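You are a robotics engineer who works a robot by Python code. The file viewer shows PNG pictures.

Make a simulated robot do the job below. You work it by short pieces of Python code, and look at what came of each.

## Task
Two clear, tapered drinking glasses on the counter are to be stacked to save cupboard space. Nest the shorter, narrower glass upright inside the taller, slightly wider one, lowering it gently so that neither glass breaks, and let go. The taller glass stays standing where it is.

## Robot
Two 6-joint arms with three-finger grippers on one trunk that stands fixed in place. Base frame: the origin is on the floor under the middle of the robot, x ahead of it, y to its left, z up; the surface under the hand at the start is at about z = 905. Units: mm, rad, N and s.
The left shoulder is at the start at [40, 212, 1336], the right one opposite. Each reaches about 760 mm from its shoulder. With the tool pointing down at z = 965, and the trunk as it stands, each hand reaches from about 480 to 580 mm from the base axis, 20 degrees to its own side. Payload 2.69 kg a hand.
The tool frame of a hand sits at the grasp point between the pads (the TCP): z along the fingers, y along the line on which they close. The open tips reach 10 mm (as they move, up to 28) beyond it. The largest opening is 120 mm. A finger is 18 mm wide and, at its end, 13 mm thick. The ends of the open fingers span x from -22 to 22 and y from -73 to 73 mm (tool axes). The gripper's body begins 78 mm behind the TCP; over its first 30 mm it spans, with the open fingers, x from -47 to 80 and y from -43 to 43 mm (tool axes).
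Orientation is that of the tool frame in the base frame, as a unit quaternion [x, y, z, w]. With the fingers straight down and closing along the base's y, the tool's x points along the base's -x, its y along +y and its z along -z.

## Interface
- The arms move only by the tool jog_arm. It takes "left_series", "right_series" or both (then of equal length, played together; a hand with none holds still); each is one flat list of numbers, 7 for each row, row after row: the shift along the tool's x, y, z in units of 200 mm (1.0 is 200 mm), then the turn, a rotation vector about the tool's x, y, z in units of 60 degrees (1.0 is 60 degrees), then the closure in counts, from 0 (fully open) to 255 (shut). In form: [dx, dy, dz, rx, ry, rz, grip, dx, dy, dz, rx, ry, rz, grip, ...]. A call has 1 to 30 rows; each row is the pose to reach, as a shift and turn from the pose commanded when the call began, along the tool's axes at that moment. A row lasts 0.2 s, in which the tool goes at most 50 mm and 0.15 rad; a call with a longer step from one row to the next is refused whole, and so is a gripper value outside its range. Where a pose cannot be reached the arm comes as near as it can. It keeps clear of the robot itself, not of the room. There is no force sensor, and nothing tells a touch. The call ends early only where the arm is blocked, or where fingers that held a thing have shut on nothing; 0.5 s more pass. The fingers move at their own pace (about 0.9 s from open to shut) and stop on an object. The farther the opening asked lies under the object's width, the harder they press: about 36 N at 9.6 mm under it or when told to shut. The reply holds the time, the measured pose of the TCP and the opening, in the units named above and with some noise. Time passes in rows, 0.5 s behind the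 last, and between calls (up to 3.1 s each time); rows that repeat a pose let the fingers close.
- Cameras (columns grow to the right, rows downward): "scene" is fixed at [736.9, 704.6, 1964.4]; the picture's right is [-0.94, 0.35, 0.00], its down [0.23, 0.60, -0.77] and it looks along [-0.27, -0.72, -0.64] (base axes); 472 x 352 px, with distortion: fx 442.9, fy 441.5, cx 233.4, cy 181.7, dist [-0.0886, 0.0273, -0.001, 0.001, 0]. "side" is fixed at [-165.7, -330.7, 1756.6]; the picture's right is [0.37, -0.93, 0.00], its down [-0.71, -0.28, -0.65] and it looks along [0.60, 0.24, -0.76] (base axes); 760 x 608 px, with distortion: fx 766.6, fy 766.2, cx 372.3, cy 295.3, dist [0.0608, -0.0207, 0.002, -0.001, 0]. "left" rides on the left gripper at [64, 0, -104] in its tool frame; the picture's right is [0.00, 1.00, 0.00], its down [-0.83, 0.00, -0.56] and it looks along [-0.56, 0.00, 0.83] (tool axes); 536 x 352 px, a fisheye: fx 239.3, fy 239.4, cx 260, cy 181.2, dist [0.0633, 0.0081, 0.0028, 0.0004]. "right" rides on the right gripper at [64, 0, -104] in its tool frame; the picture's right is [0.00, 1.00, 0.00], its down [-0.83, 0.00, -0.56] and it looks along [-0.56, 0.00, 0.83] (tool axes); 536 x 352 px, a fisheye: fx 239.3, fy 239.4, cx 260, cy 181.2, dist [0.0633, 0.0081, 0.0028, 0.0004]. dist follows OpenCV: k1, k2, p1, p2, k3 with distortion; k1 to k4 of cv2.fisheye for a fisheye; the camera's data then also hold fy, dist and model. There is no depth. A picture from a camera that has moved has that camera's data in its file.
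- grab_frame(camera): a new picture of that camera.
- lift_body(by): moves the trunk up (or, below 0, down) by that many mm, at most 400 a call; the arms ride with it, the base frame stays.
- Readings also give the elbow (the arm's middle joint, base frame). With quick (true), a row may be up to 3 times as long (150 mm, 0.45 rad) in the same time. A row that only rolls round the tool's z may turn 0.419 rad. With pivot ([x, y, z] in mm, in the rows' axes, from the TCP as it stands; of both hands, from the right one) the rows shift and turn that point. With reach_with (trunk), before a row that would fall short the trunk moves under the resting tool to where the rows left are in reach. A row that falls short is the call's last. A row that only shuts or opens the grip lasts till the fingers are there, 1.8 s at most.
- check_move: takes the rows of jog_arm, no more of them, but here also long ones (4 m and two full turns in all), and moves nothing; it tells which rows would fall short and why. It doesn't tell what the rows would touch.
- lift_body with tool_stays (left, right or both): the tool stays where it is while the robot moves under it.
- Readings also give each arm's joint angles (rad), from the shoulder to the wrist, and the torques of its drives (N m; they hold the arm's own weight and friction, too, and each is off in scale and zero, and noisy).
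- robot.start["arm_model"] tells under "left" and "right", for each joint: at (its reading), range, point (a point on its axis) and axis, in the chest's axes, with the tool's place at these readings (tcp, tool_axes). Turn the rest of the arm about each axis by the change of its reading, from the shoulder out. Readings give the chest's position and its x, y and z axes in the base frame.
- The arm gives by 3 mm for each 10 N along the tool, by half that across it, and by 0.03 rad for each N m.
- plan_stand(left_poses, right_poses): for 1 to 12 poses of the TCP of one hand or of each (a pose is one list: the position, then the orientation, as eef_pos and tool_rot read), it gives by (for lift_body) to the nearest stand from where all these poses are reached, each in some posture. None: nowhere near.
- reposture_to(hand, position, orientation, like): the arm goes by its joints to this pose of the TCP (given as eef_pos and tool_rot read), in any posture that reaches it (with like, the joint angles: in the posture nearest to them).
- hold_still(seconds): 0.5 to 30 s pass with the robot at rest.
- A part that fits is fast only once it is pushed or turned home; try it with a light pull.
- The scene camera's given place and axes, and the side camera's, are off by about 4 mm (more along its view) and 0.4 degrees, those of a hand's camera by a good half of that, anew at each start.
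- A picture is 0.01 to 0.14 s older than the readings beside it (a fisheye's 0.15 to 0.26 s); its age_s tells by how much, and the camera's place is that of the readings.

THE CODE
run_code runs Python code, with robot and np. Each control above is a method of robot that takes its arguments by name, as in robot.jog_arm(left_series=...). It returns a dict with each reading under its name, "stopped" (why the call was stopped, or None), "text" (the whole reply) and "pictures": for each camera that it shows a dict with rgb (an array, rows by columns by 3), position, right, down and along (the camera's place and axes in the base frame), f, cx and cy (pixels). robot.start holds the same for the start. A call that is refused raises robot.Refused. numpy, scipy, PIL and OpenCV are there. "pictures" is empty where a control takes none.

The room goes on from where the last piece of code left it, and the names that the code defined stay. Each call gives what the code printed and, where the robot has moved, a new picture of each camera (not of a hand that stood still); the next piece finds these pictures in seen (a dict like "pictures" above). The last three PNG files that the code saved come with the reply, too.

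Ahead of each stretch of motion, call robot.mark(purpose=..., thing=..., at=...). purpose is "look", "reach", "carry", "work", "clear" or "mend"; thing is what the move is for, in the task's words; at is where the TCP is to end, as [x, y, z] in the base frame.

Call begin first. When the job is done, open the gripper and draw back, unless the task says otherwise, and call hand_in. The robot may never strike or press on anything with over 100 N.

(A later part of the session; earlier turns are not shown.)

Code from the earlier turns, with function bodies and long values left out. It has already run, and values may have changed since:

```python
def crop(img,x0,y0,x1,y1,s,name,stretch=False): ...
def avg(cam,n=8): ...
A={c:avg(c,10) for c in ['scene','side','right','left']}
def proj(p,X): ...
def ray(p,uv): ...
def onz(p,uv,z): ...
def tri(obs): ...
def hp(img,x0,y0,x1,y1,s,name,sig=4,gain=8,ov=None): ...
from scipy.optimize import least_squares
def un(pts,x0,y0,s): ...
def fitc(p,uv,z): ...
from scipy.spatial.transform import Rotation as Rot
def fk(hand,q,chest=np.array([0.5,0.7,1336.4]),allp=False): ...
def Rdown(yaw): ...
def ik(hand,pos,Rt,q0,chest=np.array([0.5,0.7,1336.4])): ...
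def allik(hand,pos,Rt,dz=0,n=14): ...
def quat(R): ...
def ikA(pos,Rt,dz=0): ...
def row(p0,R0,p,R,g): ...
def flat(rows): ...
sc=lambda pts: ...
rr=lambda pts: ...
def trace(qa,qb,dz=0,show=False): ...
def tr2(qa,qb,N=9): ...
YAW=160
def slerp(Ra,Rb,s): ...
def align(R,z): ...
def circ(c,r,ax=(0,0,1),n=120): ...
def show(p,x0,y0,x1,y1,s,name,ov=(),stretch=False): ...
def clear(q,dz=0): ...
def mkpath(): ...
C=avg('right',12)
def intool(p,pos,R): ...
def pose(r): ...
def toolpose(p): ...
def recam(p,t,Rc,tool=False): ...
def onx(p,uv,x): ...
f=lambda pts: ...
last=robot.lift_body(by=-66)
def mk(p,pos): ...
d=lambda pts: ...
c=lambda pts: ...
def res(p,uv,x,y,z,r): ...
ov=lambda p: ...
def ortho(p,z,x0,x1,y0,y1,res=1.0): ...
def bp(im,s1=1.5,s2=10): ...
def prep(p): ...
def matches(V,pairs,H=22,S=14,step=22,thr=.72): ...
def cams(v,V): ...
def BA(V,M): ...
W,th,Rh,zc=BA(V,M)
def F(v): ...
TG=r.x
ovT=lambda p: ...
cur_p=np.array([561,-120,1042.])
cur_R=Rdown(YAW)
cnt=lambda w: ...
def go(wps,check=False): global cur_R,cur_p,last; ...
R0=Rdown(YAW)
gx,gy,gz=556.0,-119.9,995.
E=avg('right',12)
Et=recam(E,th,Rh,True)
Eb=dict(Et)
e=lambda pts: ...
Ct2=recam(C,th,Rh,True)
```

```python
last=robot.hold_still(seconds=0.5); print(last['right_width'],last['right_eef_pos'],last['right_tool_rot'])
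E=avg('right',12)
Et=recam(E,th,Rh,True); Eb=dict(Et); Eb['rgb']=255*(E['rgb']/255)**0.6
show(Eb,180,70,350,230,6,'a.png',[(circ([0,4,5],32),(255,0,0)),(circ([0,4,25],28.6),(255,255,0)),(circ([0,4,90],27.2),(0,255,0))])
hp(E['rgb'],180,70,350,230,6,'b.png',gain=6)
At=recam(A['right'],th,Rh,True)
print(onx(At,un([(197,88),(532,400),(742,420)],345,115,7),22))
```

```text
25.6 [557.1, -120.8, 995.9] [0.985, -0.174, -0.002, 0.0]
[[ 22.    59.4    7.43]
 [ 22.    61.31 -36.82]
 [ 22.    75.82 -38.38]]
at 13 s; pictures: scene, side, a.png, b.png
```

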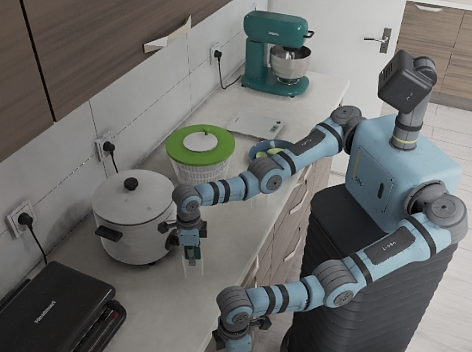

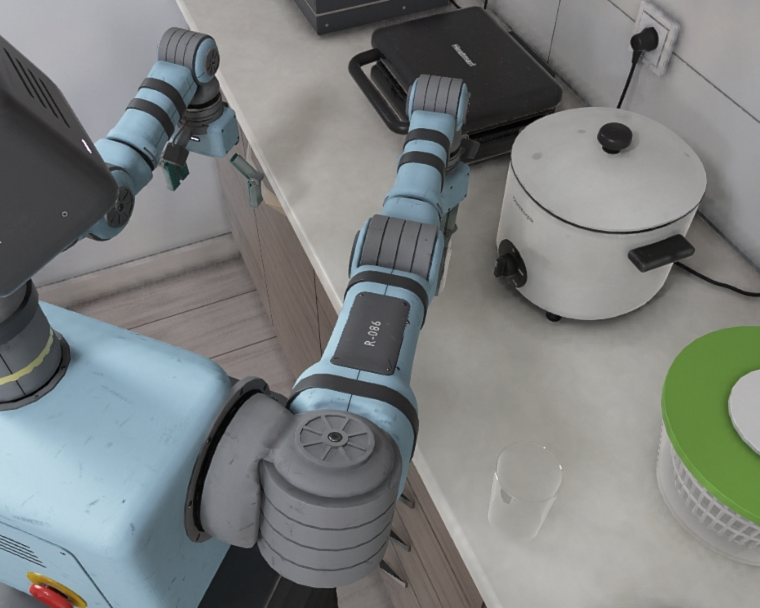

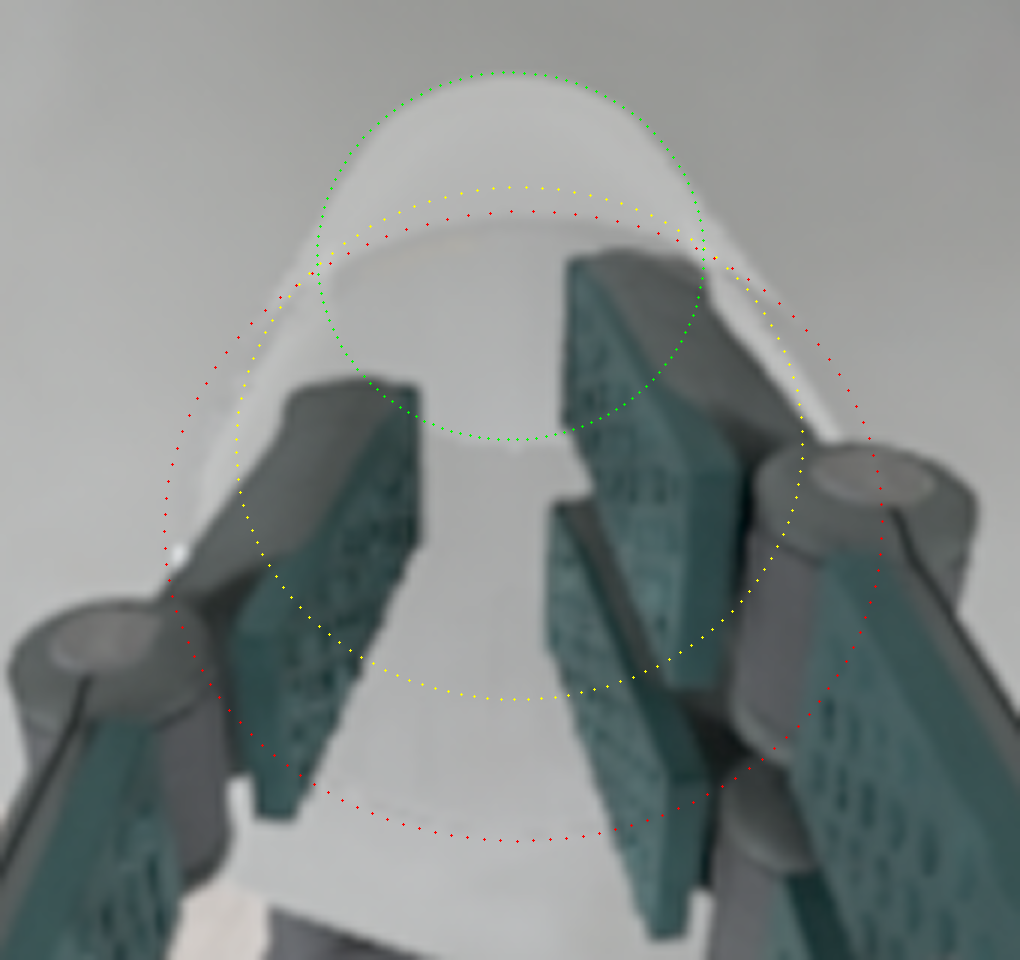

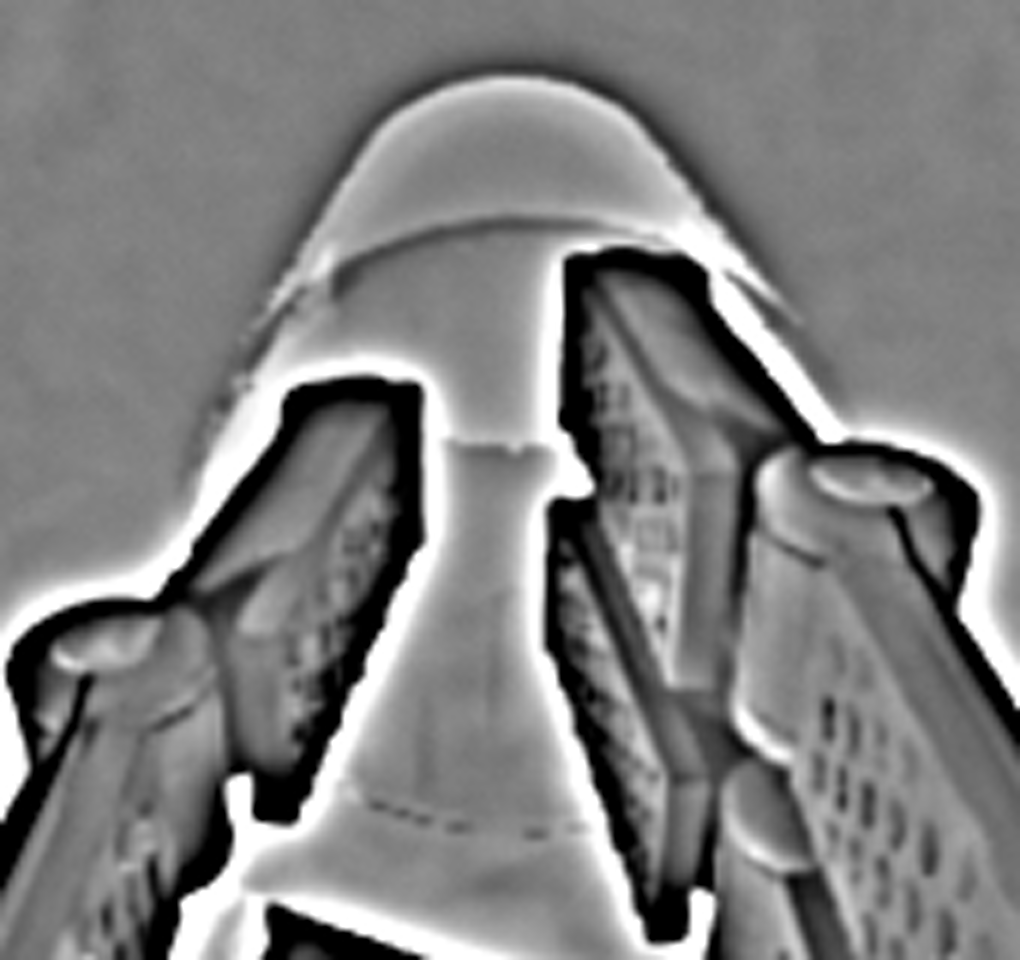

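```python
E_out=e([(340,268),(400,235),(460,220),(520,214),(590,218),(650,233),(265,325),(780,298)]); E_mid=e([(180,553),(400,813),(460,826),(535,832),(580,828)])
E_bot=e([(390,118),(440,86),(515,73),(580,85),(630,115)]); E_in=e([(460,441),(500,445),(540,444)])
def F(v):
    x,y,z=v
    return np.r_[res(Et,E_out,x,y,z,32),res(Et,E_mid,x,y,z,31),res(Et,E_bot,x,y,z+85,27.4),res(Et,E_in,x,y,z+76.1,24.7)]
r=least_squares(F,[0,4,5]); print(r.x,r.fun)
print(np.array(last['right_eef_pos'])+R0@r.x)
print(onx(Et,e([(569,262),(872,482),(693,470)]),22),onx(Et,e([(420,387),(108,645)]),9))
```

```text
[-0.46  4.44  5.87] [-0.37  0.07  0.01 -0.01 -0.01 -0.12 -0.4   0.33  0.29  0.24  0.02  0.16  0.15 -0.25  0.14  0.01 -0.11 -0.57 -0.22 -0.72 -0.65]
[ 555.15 -124.82  990.03]
[[ 22.     8.09  23.17]
 [ 22.    25.93 -21.63]
 [ 22.    14.07 -20.46]] [[  9.    -5.84  23.86]
 [  9.   -26.03 -22.09]]
at 13 s; pictures: none, as the robot has not moved
```

```python
gz=961.
robot.mark(purpose='reach',thing='shorter glass',at=[gx,gy,gz])
go([([gx,gy,995],R0,251)]+[([gx,gy,z],R0,251) for z in (992,986,979,973,968,964,961.5,gz)]+[([gx,gy,gz],R0,cnt(13))])
```

```text
clock: 15.6
right_eef_pos: [557.6, -120.3, 963.0]
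right_tool_rot: [0.985, -0.174, 0.003, -0.001]
right_width: 11.2
right_joint angles: [1.197, -0.18, 0.0, 0.457, -0.068, -1.655, -2.63]
right_joint torques: [15.16, -0.44, 0.6, 6.7, -0.08, -0.08, -0.05]
right_elbow: [318.2, -158.8, 1187.0]
right joints allow a turn about the tool's z of: [5.585, -0.349]
trunk travel left (down, up): [-396.0, 102.0]
chest position: [-0.5, 1.0, 1268.1]
chest axes: [[1.0, 0.0, 0.0002], [0.0, 1.0, -0.0001], [-0.0002, 0.0001, 1.0]] 
stopped: None
at 16 s; pictures: scene, right, side
```

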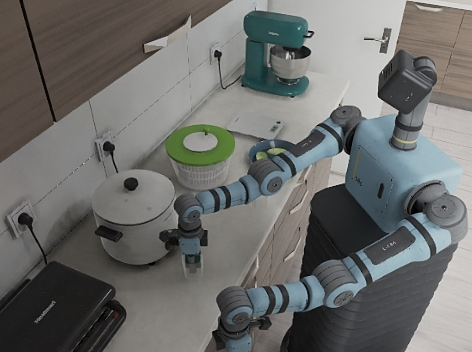

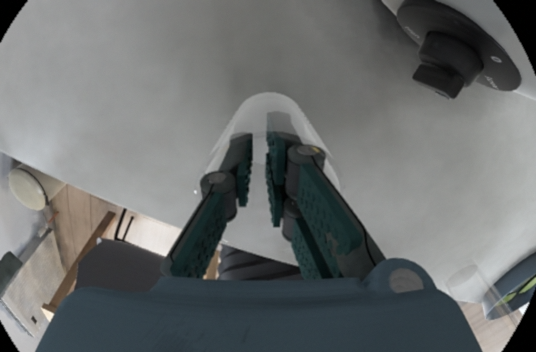

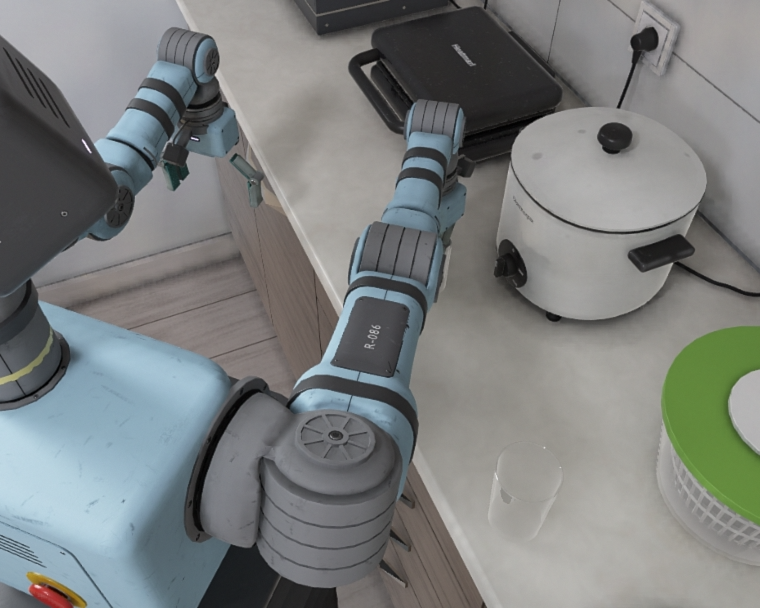

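```python
last=robot.hold_still(seconds=0.5); print(last['right_width'],last['right_eef_pos'],last['right_tool_rot'])
G=avg('right',12)
Gt=recam(G,th,Rh,True); Gb=dict(Gt); Gb['rgb']=255*(G['rgb']/255)**0.6
show(Gb,175,80,365,270,5,'a.png',[(circ([-1,4.5,-27.2],32),(255,0,0)),(circ([-1,4.5,57.8],27.2),(0,255,0))])
hp(G['rgb'],175,80,365,270,6,'b.png',gain=6)
```

```text
11.2 [557.6, -120.4, 963.0] [0.985, -0.174, 0.003, 0.0]
at 16 s; pictures: scene, side, a.png, b.png
```

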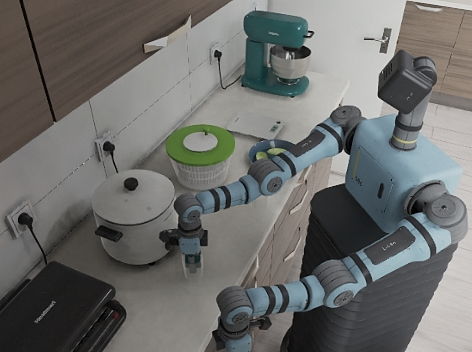

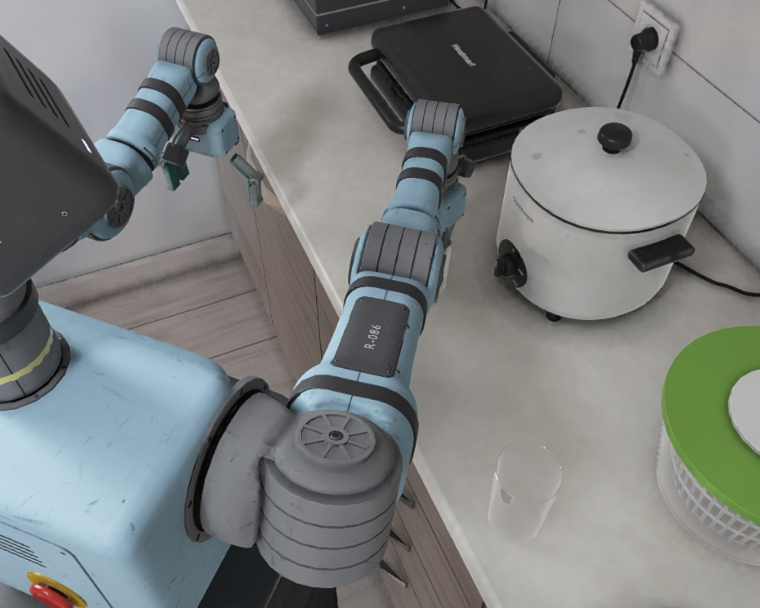

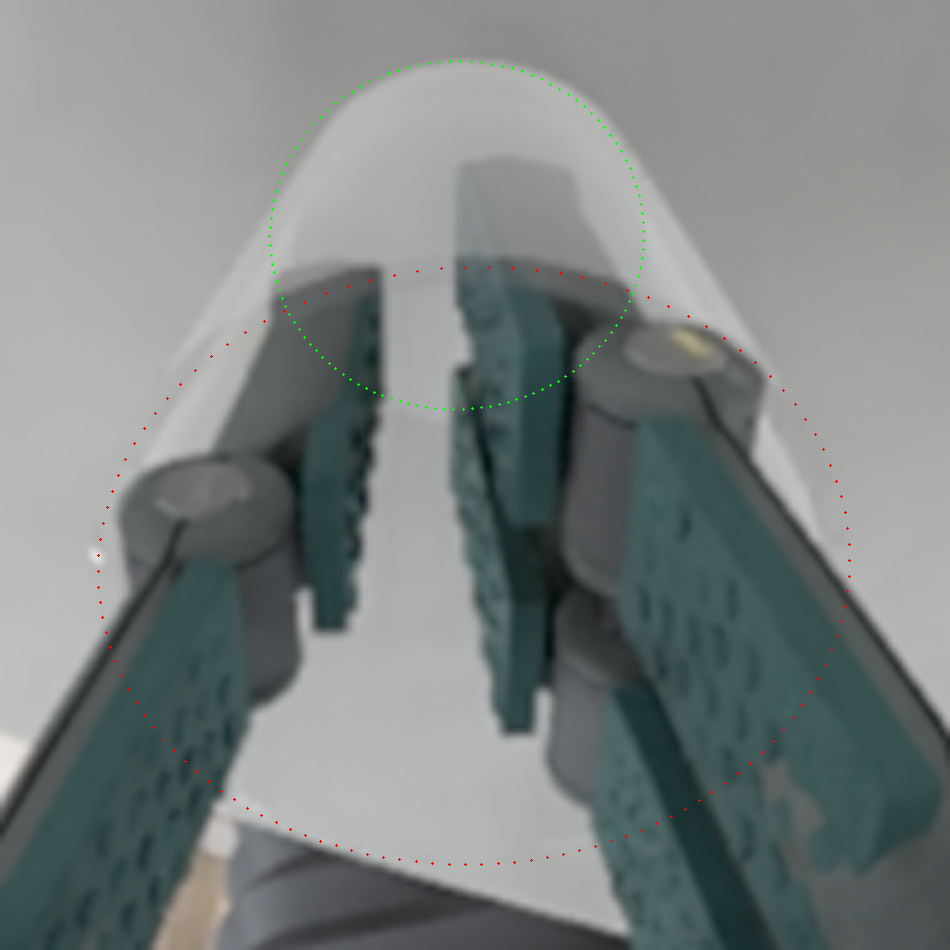

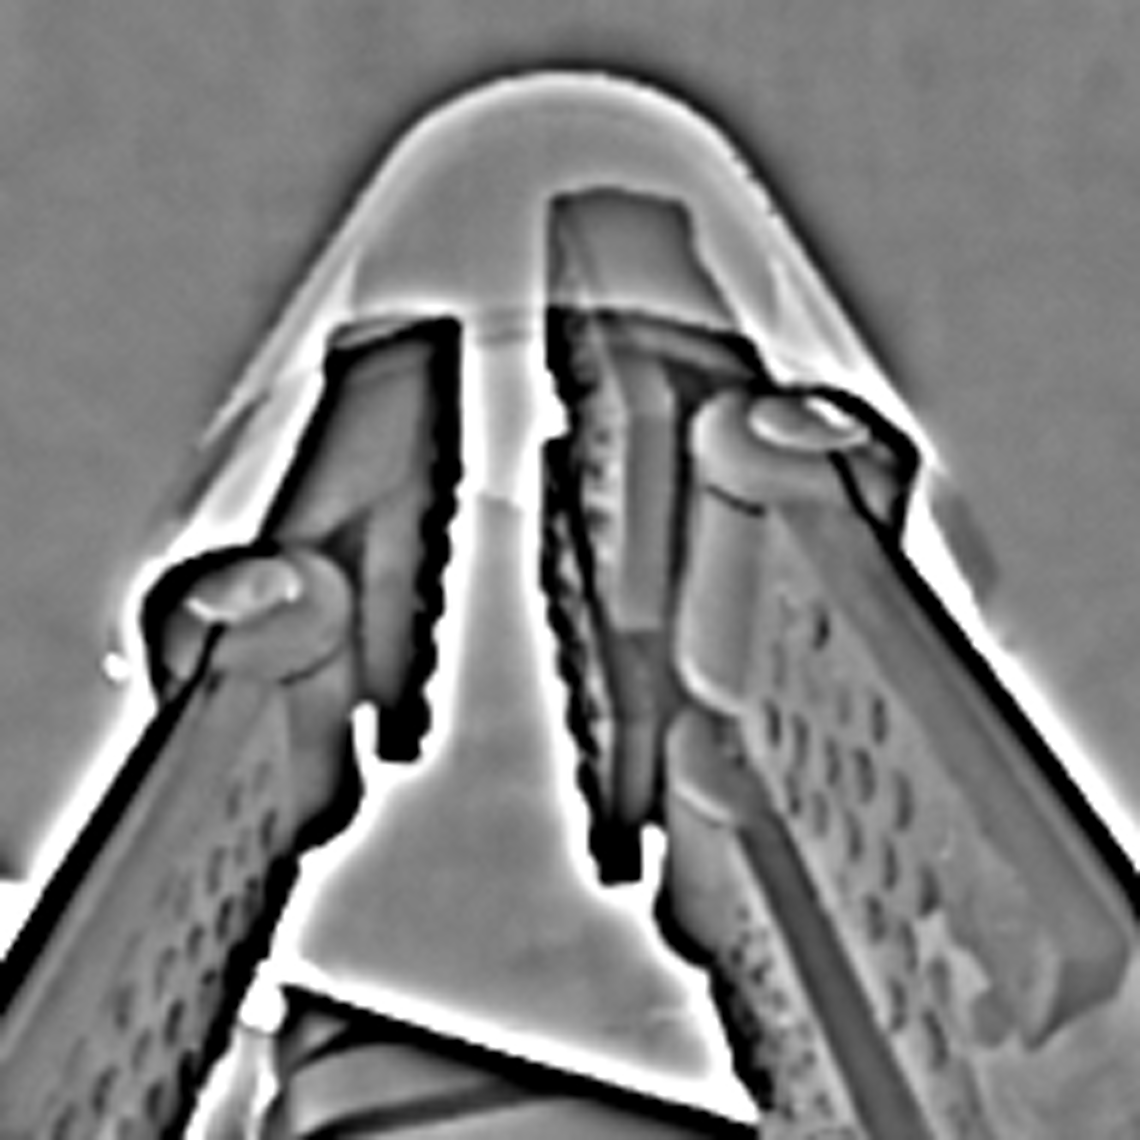

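```python
g_=lambda pts:un(pts,175,80,6)
def res3(p,uv,c,ax,r):
    d=ray(p,uv); t=((c-p['position'])@ax)/(d@ax); return np.linalg.norm(p['position']+d*t[:,None]-c,axis=1)-r
def sil(p,uv,c,ax,r0,slope):
    # distance of rays from a cone: radius r0+slope*s at c+s*ax
    d=ray(p,uv); o=[]
    for di in d:
        t=np.linspace(40,400,1441); X=p['position']+t[:,None]*di-c; s=X@ax
        o.append((np.linalg.norm(X-s[:,None]*ax,axis=1)-(r0+slope*s)).min())
    return np.array(o)
def fitheld(p,out,bot,sl,inn=None):
    def F(v):
        c=v[:3]; ax=np.array([v[3]/85,v[4]/85,1]); ax/=np.linalg.norm(ax)
        return np.r_[res3(p,out,c,ax,32),res3(p,bot,c+85*ax,ax,27.4),sil(p,sl,c,ax,32,-4.6/85),res3(p,inn,c,ax,29.8) if inn is not None else []]
    r=least_squares(F,[0,4,-27,0,0],diff_step=1e-3,x_scale=1); print('rim centre',r.x[:3],'bottom offset',r.x[3:],'res',r.fun); return r.x
G_out=g_([(205,445),(260,398),(335,352),(400,325),(500,309),(560,307),(640,313),(735,335),(940,470),(997,570)]); G_bot=g_([(425,122),(490,84),(565,70),(640,82),(705,120)]); G_sil=g_([(335,240),(270,340),(790,232),(865,345)]); G_inn=g_([(500,343),(680,355),(370,378)])
fitheld(Gt,G_out,G_bot,G_sil,G_inn)
robot.mark(purpose='carry',thing='shorter glass',at=[gx,gy,gz+7])
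go([([gx,gy,gz],R0,cnt(17)),([gx,gy,gz+3],R0,cnt(17)),([gx,gy,gz+6],R0,cnt(17)),([gx,gy,gz+7],R0,cnt(17))])
H=avg('right',8); hp(H['rgb'],175,80,365,270,6,'b.png',gain=6)
```

```text
rim centre [ -0.86   3.9  -25.51] bottom offset [-0.7   2.85] res [ 0.19  0.1   0.17  0.27 -0.03 -0.12 -0.14 -0.1   0.14  0.27 -0.19  0.15  0.32  0.27 -0.22 -0.32 -0.25 -0.47 -0.07 -0.01 -0.12 -0.08]
clock: 18.3
right_eef_pos: [556.8, -120.3, 965.3]
right_tool_rot: [0.985, -0.173, -0.002, -0.001]
right_width: 12.9
right_joint angles: [1.211, -0.176, 0.0, 0.447, -0.058, -1.665, -2.634]
right_joint torques: [18.13, -0.51, 0.41, 8.25, -0.06, 0.02, -0.04]
right_elbow: [321.8, -161.9, 1194.1]
right joints allow a turn about the tool's z of: [5.585, -0.349]
trunk travel left (down, up): [-396.0, 102.0]
chest position: [0.2, 0.9, 1268.0]
chest axes: [[1.0, 0.0, -0.0004], [0.0, 1.0, 0.0], [0.0004, 0.0, 1.0]] 
stopped: None
at 18 s; pictures: scene, right, side, b.png
```

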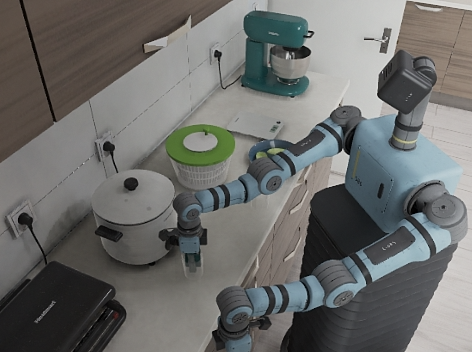

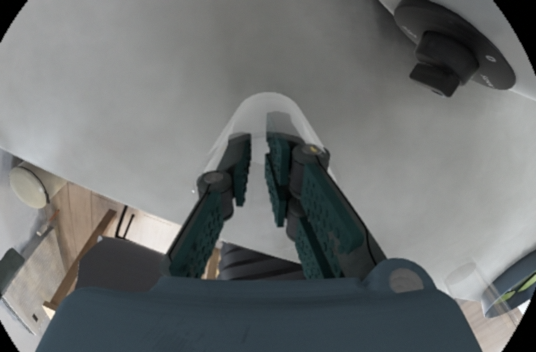

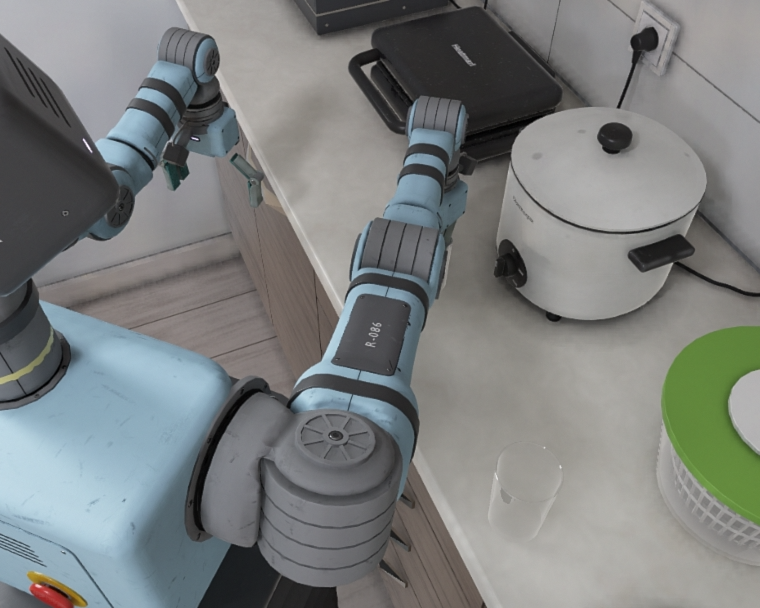

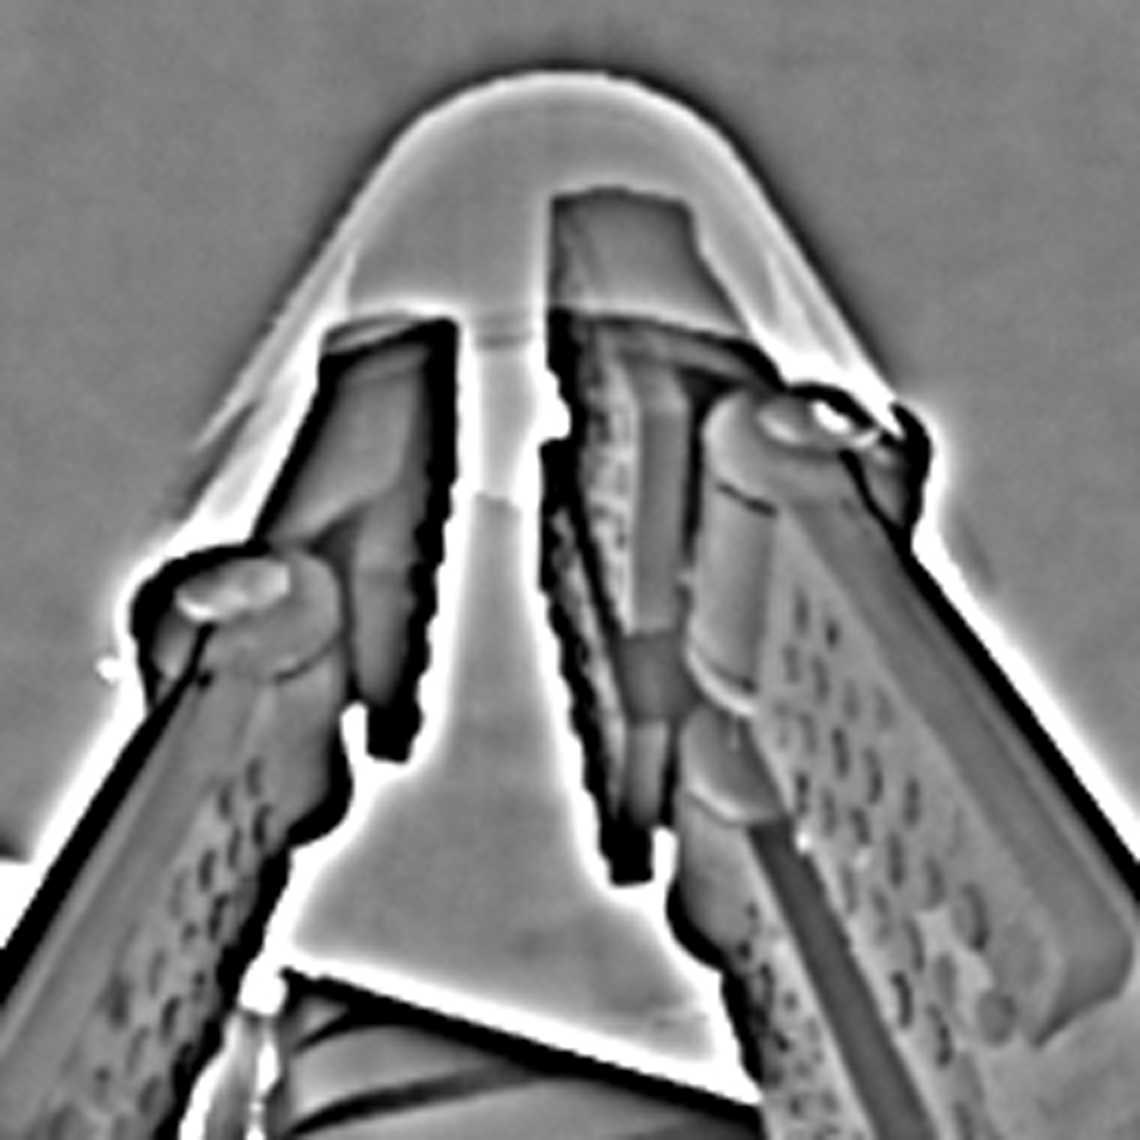

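```python
E_sil=e([(340,190),(300,255),(690,190),(745,258)])
z0=fitheld(Et,E_out,E_bot,E_sil)
Ht=recam(H,th,Rh,True)
H_out=g_([(200,445),(255,400),(335,350),(400,327),(500,312),(560,310),(640,316),(735,338),(995,575)]); H_bot=g_([(425,122),(490,84),(565,70),(640,82),(705,120)]); H_sil=g_([(333,240),(267,340),(790,232),(863,345)]); H_inn=g_([(500,345),(680,358),(370,378)])
hv=fitheld(Ht,H_out,H_bot,H_sil,H_inn)
ch=np.array([0.2,0.9,1268+100.])
qs,_=ik('right',np.array([gx,gy,1068.]),R0,last['right_joint angles'],ch)
pe=np.array([251.6,-337.4,1086.])-R0@[-0.9,4,0]
qe,err=ik('right',pe,R0,[-0.05,1.1,0,2.38,1.2,-1.86,-2.0],ch); print(qs,qe,err)
def obst(q):
    p,R,P_=fk('right',q,ch,True); o=[]
    for pt,rad in (([0,5,58],30),([0,4,-25],33),([0,0,-95],50),([70,0,-108],25)):
        X=p+R@np.array(pt,float)
        dpot=np.hypot(max(0,np.hypot(X[0]-668,X[1]+320)-125),max(0,X[2]-1110))-rad
        dsp=np.hypot(max(0,np.hypot(X[0]-384,X[1]+568)-128),max(0,X[2]-1060))-rad
        dh=np.linalg.norm(X-[570,-425,1055])-45-rad; dd=np.linalg.norm(X-[572,-226,961])-35-rad
        o.append(min(dpot,dsp,dh,dd))
    return p,np.degrees(np.arccos(min(1,-R[2,2]))),min(o),(p+R@[0,5,58])
for s in np.linspace(0,1,11):
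    q=qs*(1-s)+qe*s; p,t,cl,b=obst(q); print(q,p.round(),round(t),round(cl),b.round(),clear(q,31.6))
```

```text
rim centre [-2.94  4.93 15.4 ] bottom offset [ 0.61 -0.55] res [-0.08  0.15 -0.07 -0.18 -0.19 -0.25  0.38  0.72 -0.01  0.28  0.15  0.16 -0.09 -0.51 -0.06 -0.52 -0.12]
rim centre [ -0.82   3.54 -26.01] bottom offset [-0.62  3.2 ] res [ 0.21  0.05  0.25  0.18 -0.1  -0.15 -0.11 -0.    0.29 -0.22  0.14  0.32  0.27 -0.23 -0.26 -0.23 -0.42 -0.04 -0.02 -0.05 -0.09]
[ 1.2  -0.18  0.    0.48 -0.06 -1.68 -2.63] [ 0.02  1.08  0.    2.38  1.23 -1.94 -2.04] 7.104845889672182e-13
[ 1.2  -0.18  0.    0.48 -0.06 -1.68 -2.63] [ 556. -120. 1068.] 0 49 [ 554. -125. 1010.] (315, 304)
[ 1.08 -0.05  0.    0.67  0.06 -1.71 -2.58] [ 559. -166. 1051.] 6 5 [ 559. -165.  993.] (268, 256)
[ 0.96  0.07  0.    0.86  0.19 -1.73 -2.52] [ 554. -214. 1040.] 10 -35 [ 557. -210.  982.] (224, 211)
[ 0.84  0.2   0.    1.05  0.32 -1.76 -2.46] [ 541. -261. 1035.] 13 -23 [ 546. -255.  978.] (188, 173)
[ 0.73  0.32  0.    1.24  0.45 -1.78 -2.4 ] [ 519. -302. 1037.] 15 -12 [ 527. -296.  980.] (165, 151)
[ 0.61  0.45  0.    1.43  0.58 -1.81 -2.34] [ 490. -333. 1044.] 17 13 [ 500. -328.  987.] (154, 145)
[ 0.49  0.58  0.    1.62  0.71 -1.83 -2.28] [ 455. -352. 1055.] 17 48 [ 467. -348.  998.] (156, 146)
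[ 0.37  0.7   0.    1.81  0.84 -1.86 -2.22] [ 415. -358. 1065.] 15 49 [ 426. -356. 1008.] (177, 166)
[ 0.26  0.83  0.    2.    0.97 -1.89 -2.16] [ 369. -355. 1074.] 12 56 [ 377. -354. 1016.] (210, 198)
[ 0.14  0.95  0.    2.19  1.1  -1.91 -2.1 ] [ 315. -345. 1080.] 7 72 [ 320. -347. 1022.] (247, 231)
[ 0.02  1.08  0.    2.38  1.23 -1.94 -2.04] [ 254. -334. 1086.] 0 107 [ 252. -339. 1028.] (285, 259)
at 18 s; pictures: none, as the robot has not moved
```

```python
axg=np.array([-0.6,3.2,85]); axg/=np.linalg.norm(axg); cg=np.array([-0.6,3.6,-26.8])
def upright(R,ax):
    a=np.cross(R@ax,[0,0,-1.]); return Rot.from_rotvec(a).as_matrix()@R
Re=upright(R0,axg); pe=np.array([251.6,-337.4,1014.4+12+85])-Re@cg
qe,err=ik('right',pe,Re,qe,ch); print(pe,qe,err)
def plan(qs,qe,N=22):
    ps,Rs=fk('right',qs,ch); pe_,Re_=fk('right',qe,ch)
    S=np.linspace(0,1,13)
    def qq(x,s):
        q=qs*(1-s)+qe*s; c=x.reshape(3,5); q=q.copy(); q[[0,1,3,4,5]]+=np.array([np.sin(np.pi*s*(k+1)) for k in range(3)])@c; return q
    def F(x):
        r=[]; prev=None; T=[]
        for s in S:
            q=qq(x,s); p,t,cl,b=obst(q); T.append(p); dT=np.hypot(b[0]-251.6,b[1]+337.4)
            r+=[t*1.2,3*max(0,min(65,48+100*s)-cl),1500*max(0,-1.94-q[5]),1500*max(0,q[3]-2.42),0.6*(p[2]-(ps[2]*(1-s)+(pe_[2]+12)*s))*(s<1),5*max(0,1034-b[2])*(0.7<s<.95),2*max(0,118-clear(q,31.6)[1])]
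        T=np.array(T); return np.r_[r,0.7*np.diff(T,axis=0).ravel(),2*np.diff(T,2,axis=0).ravel()]
    x=least_squares(F,np.zeros(15),max_nfev=40).x
    out=[]; q=qs
    for u in np.linspace(0,1,N+1)[1:]:
        s=0.25*u+0.75*(3*u*u-2*u**3); qk=qq(x,s); p,R=fk('right',qk,ch); R=align(slerp(Rs,Re_,s),R[:,2]); q,e=ik('right',p,R,qk,ch); out.append((p,R,q))
    return out
cp=plan(qs,qe); pp,RR=fk('right',qs,ch)
for p,R,q in cp:
    _,t,cl,b=obst(q); print(q,p.round(),'tilt',round(t),'cl',round(cl),b.round(),clear(q,31.6),round(np.linalg.norm(p-pp)),round(Rot.from_matrix(RR.T@R).magnitude(),3)); pp,RR=p,R
```

```text
[ 253.92 -333.34 1084.76] [-0.05  1.19  0.    2.38  1.27 -1.77 -2.03] 5.367021808408257e-13
[ 1.17 -0.16  0.    0.55 -0.01 -1.71 -2.65] [ 557. -119. 1069.] tilt 3 cl 53 [ 556. -121. 1011.] (305, 294) 2 0.054
[ 1.12 -0.13  0.    0.66  0.07 -1.75 -2.66] [ 558. -119. 1073.] tilt 8 cl 57 [ 557. -116. 1015.] (289, 280) 3 0.079
[ 1.06 -0.09  0.    0.81  0.18 -1.79 -2.67] [ 556. -121. 1079.] tilt 13 cl 55 [ 558. -113. 1021.] (268, 260) 6 0.095
[ 0.99 -0.04  0.    0.97  0.3  -1.84 -2.66] [ 551. -126. 1087.] tilt 19 cl 56 [ 554. -112. 1030.] (243, 238) 11 0.099
[ 0.91  0.02  0.    1.14  0.43 -1.89 -2.64] [ 541. -134. 1095.] tilt 24 cl 57 [ 546. -117. 1040.] (216, 212) 16 0.09
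[ 0.83  0.08  0.    1.3   0.56 -1.93 -2.6 ] [ 526. -147. 1101.] tilt 28 cl 59 [ 533. -126. 1047.] (190, 187) 20 0.07
[ 0.76  0.16  0.    1.44  0.67 -1.95 -2.56] [ 509. -164. 1104.] tilt 30 cl 60 [ 518. -140. 1051.] (168, 164) 24 0.046
[ 0.69  0.24  0.    1.55  0.77 -1.95 -2.52] [ 492. -183. 1103.] tilt 31 cl 62 [ 503. -159. 1050.] (153, 148) 25 0.025
[ 0.63  0.32  0.    1.62  0.84 -1.93 -2.51] [ 478. -205. 1099.] tilt 31 cl 62 [ 489. -182. 1047.] (145, 141) 26 0.02
[ 0.58  0.4   0.    1.67  0.9  -1.92 -2.5 ] [ 466. -228. 1096.] tilt 30 cl 62 [ 478. -206. 1043.] (143, 144) 27 0.026
[ 0.54  0.47  0.    1.71  0.95 -1.91 -2.5 ] [ 453. -251. 1093.] tilt 28 cl 66 [ 465. -231. 1040.] (146, 143) 26 0.034
[ 0.51  0.55  0.    1.75  0.99 -1.91 -2.49] [ 439. -273. 1093.] tilt 26 cl 72 [ 451. -255. 1038.] (153, 148) 26 0.041
[ 0.47  0.62  0.    1.8   1.03 -1.92 -2.47] [ 422. -292. 1093.] tilt 23 cl 84 [ 433. -276. 1038.] (163, 157) 25 0.048
[ 0.42  0.69  0.    1.86  1.07 -1.94 -2.44] [ 402. -307. 1094.] tilt 20 cl 101 [ 411. -294. 1038.] (176, 170) 25 0.054
[ 0.37  0.77  0.    1.93  1.11 -1.94 -2.39] [ 379. -319. 1094.] tilt 17 cl 92 [ 387. -310. 1037.] (193, 186) 26 0.057
[ 0.3   0.84  0.    2.01  1.15 -1.94 -2.34] [ 356. -329. 1093.] tilt 14 cl 86 [ 363. -322. 1036.] (213, 204) 25 0.057
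[ 0.23  0.92  0.    2.1   1.18 -1.91 -2.28] [ 334. -335. 1092.] tilt 11 cl 84 [ 339. -331. 1034.] (235, 224) 23 0.053
[ 0.16  0.99  0.    2.18  1.21 -1.88 -2.22] [ 312. -338. 1090.] tilt 8 cl 84 [ 316. -336. 1032.] (257, 242) 22 0.046
[ 0.09  1.06  0.    2.25  1.23 -1.85 -2.16] [ 293. -338. 1088.] tilt 6 cl 88 [ 295. -338. 1030.] (278, 256) 19 0.038
[ 0.03  1.12  0.    2.3   1.25 -1.81 -2.1 ] [ 276. -337. 1086.] tilt 4 cl 95 [ 277. -338. 1028.] (295, 265) 17 0.03
[-0.02  1.16  0.    2.35  1.26 -1.79 -2.06] [ 263. -335. 1085.] tilt 3 cl 102 [ 263. -337. 1027.] (308, 272) 14 0.023
[-0.05  1.19  0.    2.38  1.27 -1.77 -2.03] [ 254. -333. 1085.] tilt 2 cl 108 [ 253. -336. 1027.] (316, 275) 9 0.016
at 18 s; pictures: none, as the robot has not moved
```

```python
robot.mark(purpose='carry',thing='shorter glass',at=[gx,gy,1068])
last=robot.lift_body(by=100); print(last['text'],last['stopped'])
cur_p=cur_p+[0,0,100]
I=avg('right',8); hp(I['rgb'],175,80,365,270,6,'b.png',gain=6,ov=[(np.r_[H_out,H_bot,H_sil,H_inn],(255,0,0))])
```

```text
clock: 20.1
left_eef_pos: [551.3, 212.2, 1079.4]
left_tool_rot: [-0.001, 1.0, 0.0, -0.001]
left_width: 119.9
left_joint angles: [1.107, 0.0, 0.0, 0.749, 0.0, -1.855, 0.0]
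left_joint torques: [15.52, 1.71, -0.64, 6.9, 0.19, -0.2, -0.07]
left_elbow: [314.6, 212.4, 1262.9]
right_eef_pos: [557.1, -120.4, 1065.7]
right_tool_rot: [0.985, -0.173, -0.002, -0.001]
right_width: 13.2
right_joint angles: [1.206, -0.176, 0.0, 0.454, -0.059, -1.669, -2.634]
right_joint torques: [18.31, -1.72, 0.58, 6.91, -0.1, 0.16, -0.05]
right_elbow: [320.4, -162.6, 1290.4]
trunk travel left (down, up): [-496.0, 2.0]
chest position: [0.2, 0.0, 1368.0]
chest axes: [[1.0, 0.0, -0.0005], [0.0, 1.0, 0.0], [0.0005, 0.0, 1.0]] None
at 20 s; pictures: scene, right, left, side, b.png
```

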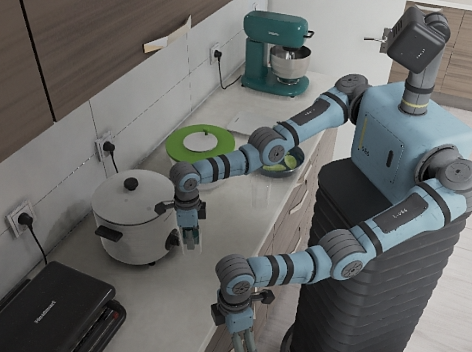

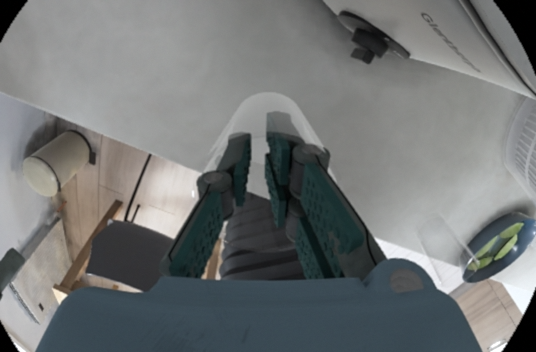

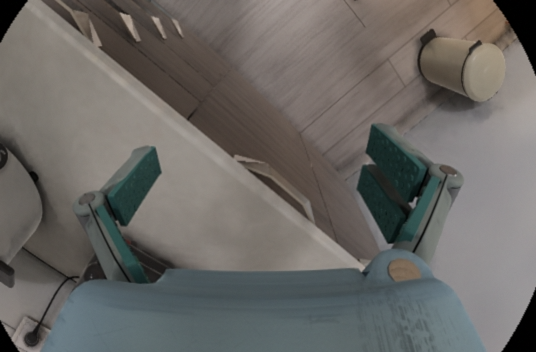

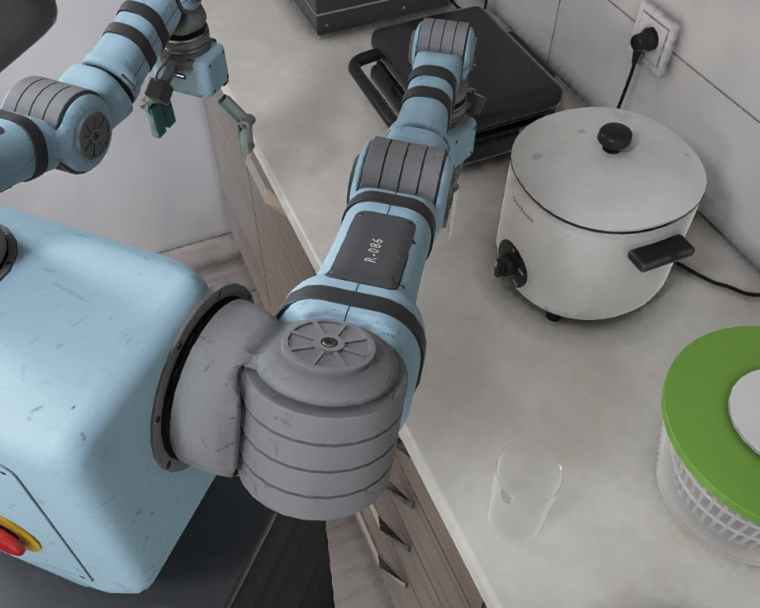

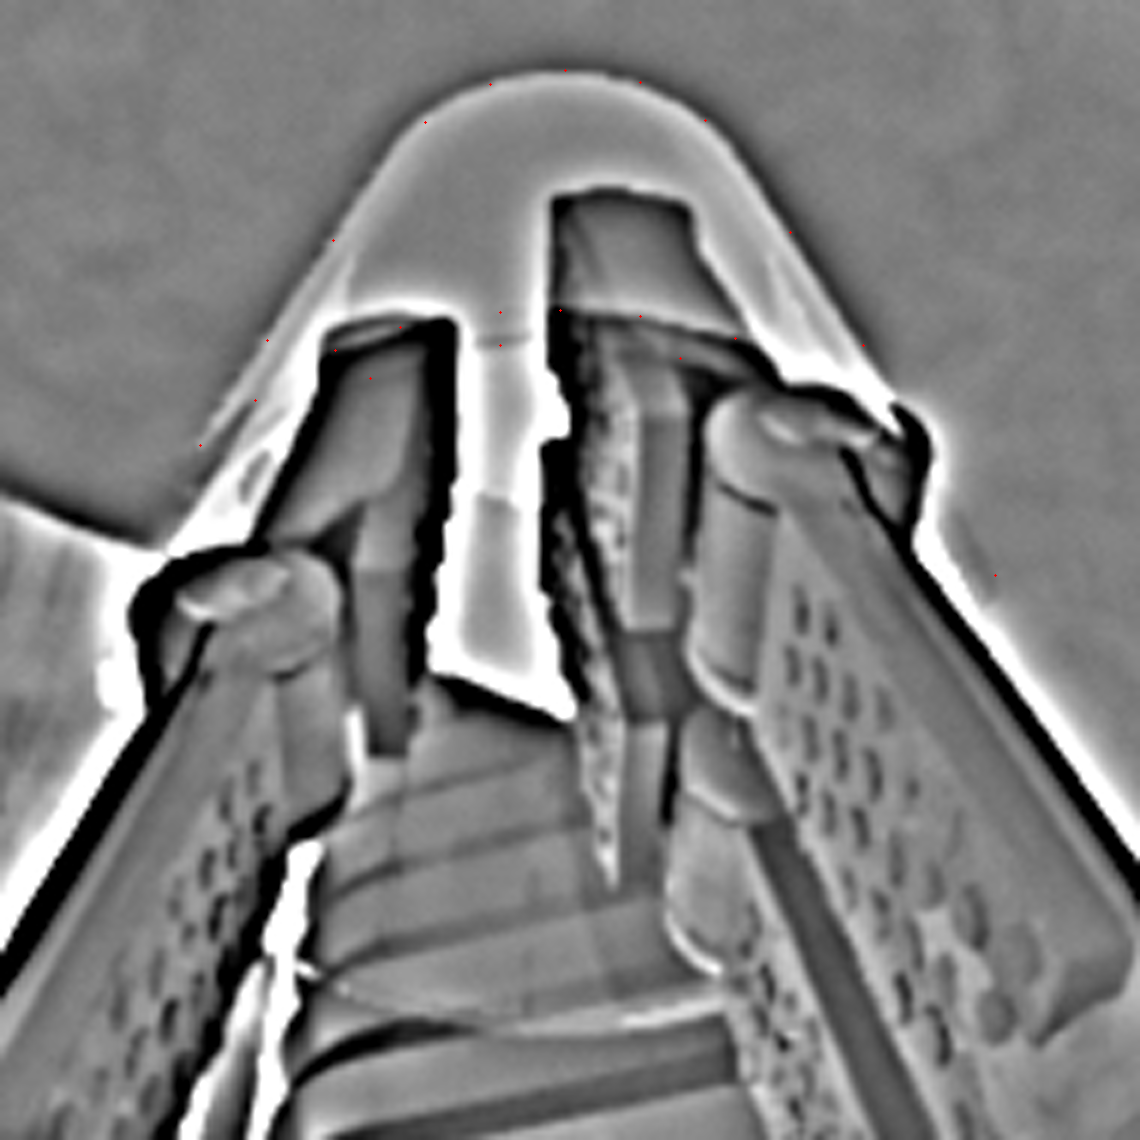

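```python
I_far=g_([(345,995),(420,1022),(520,1033),(600,1031),(690,1018)])
hv=fitheld(Ht,np.r_[H_out,I_far],H_bot,H_sil,H_inn)
wps=[(p+[0,0,3*min(1,i/15)],R,cnt(17)) for i,(p,R,q) in enumerate(cp)]
wps.insert(-1,((wps[-2][0]*.25+wps[-1][0]*.75),slerp(wps[-2][1],wps[-1][1],.75),cnt(17)))
robot.mark(purpose='carry',thing='shorter glass',at=[float(x) for x in wps[-1][0]])
go(wps)
```

```text
rim centre [ -0.44   3.37 -27.17] bottom offset [-0.82  3.19] res [ 0.03 -0.06  0.2   0.17 -0.06 -0.09 -0.04  0.07  0.18  0.46  0.61 -0.14 -0.45 -0.36 -0.29  0.14  0.38  0.35 -0.13 -0.44 -0.45 -0.38 -0.05  0.05
  0.06 -0.09]
clock: 25.0
right_eef_pos: [254.5, -334.0, 1086.8]
right_tool_rot: [0.985, -0.174, 0.007, -0.017]
right_width: 13.2
right_joint angles: [-0.038, 1.18, 0.0, 2.382, 1.278, -1.785, -2.025]
right_joint torques: [5.88, 10.71, 0.48, 2.13, -0.02, 0.09, -0.05]
right_elbow: [63.2, -482.8, 1256.0]
right joints allow a turn about the tool's z of: [4.887, -0.873]
trunk travel left (down, up): [-496.0, 2.0]
chest position: [-0.1, -0.2, 1367.7]
chest axes: [[1.0, 0.0, -0.0003], [0.0, 1.0, 0.0002], [0.0003, -0.0002, 1.0]] 
stopped: None
at 25 s; pictures: scene, right, side
```

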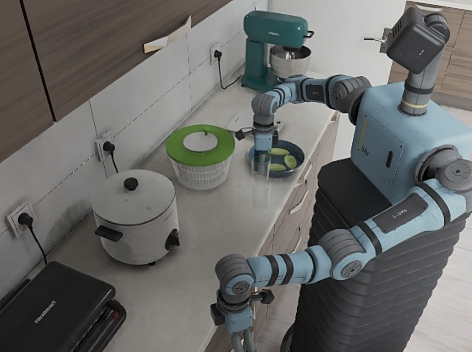

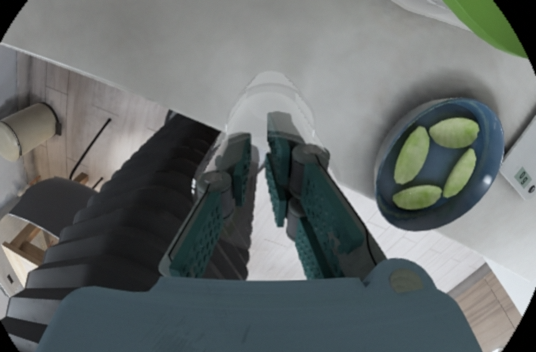

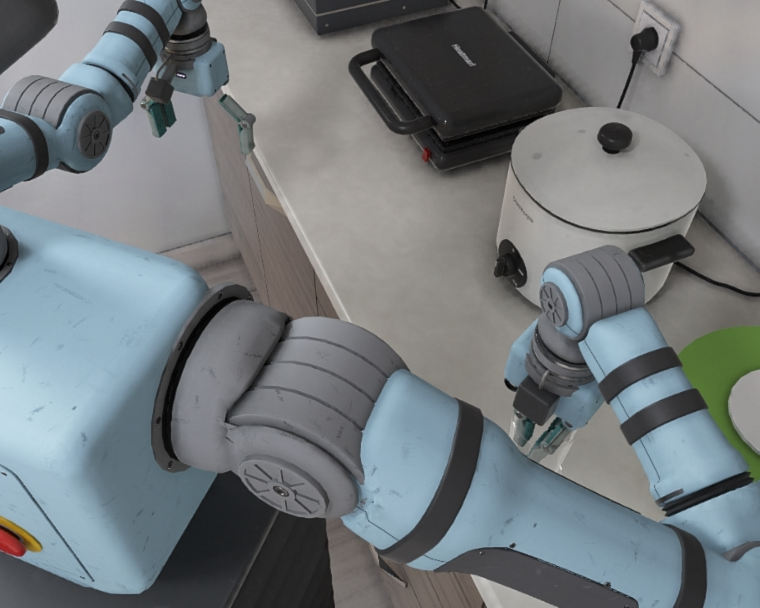

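```python
last=robot.hold_still(seconds=0.5); print(last['right_width'],last['right_eef_pos'],last['right_tool_rot'],quat(cur_R),cur_p)
J=avg('right',14); Js=avg('side',8); Jc=avg('scene',10)
def mk2(p,pos):
    _,R=toolpose(p); o=dict(p); o['position']=np.array(pos,float)+R@th; Mx=R@Rh; o['right'],o['down'],o['along']=Mx.T; o['tool']=(np.array(pos,float),R); return o
Jw=mk2(J,last['right_eef_pos']); print(Rot.from_matrix(Jw['tool'][1]@cur_R.T).as_rotvec()*1000, toolpose(J)[0])
hp(J['rgb'],205,60,335,180,8,'a.png',gain=7)
hp(J['rgb'],175,60,365,270,5,'b.png',gain=6,ov=ovT(Jw)+[(np.r_[H_out,H_bot,H_sil,H_inn,I_far],(0,0,255))])
cg=hv[:3]; axg=np.array([hv[3],hv[4],85]); axg/=np.linalg.norm(axg)
def ovS(pos,R): return [(circ(pos+R@cg,32,R@axg),(0,0,255)),(circ(pos+R@(cg+85*axg),27.4,R@axg),(0,255,255))]
Sd=dict(W['side']); Sd['rgb']=Js['rgb']
show(Sd,480,380,610,500,8,'c.png',ovS(*Jw['tool'])+[(circ(TG[:3],TG[3]),(255,0,0))])
```

```text
13.2 [254.7, -334.4, 1086.8] [0.985, -0.173, 0.007, -0.019] [0.984627417890523, -0.1736163787748778, 0.006739073835045966, -0.017910495336126323] [ 253.92 -333.34 1087.76]
[ 1.1   3.04 -0.04] [ 253.84 -331.98 1086.03]
at 26 s; pictures: scene, side, a.png, b.png, c.png
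```

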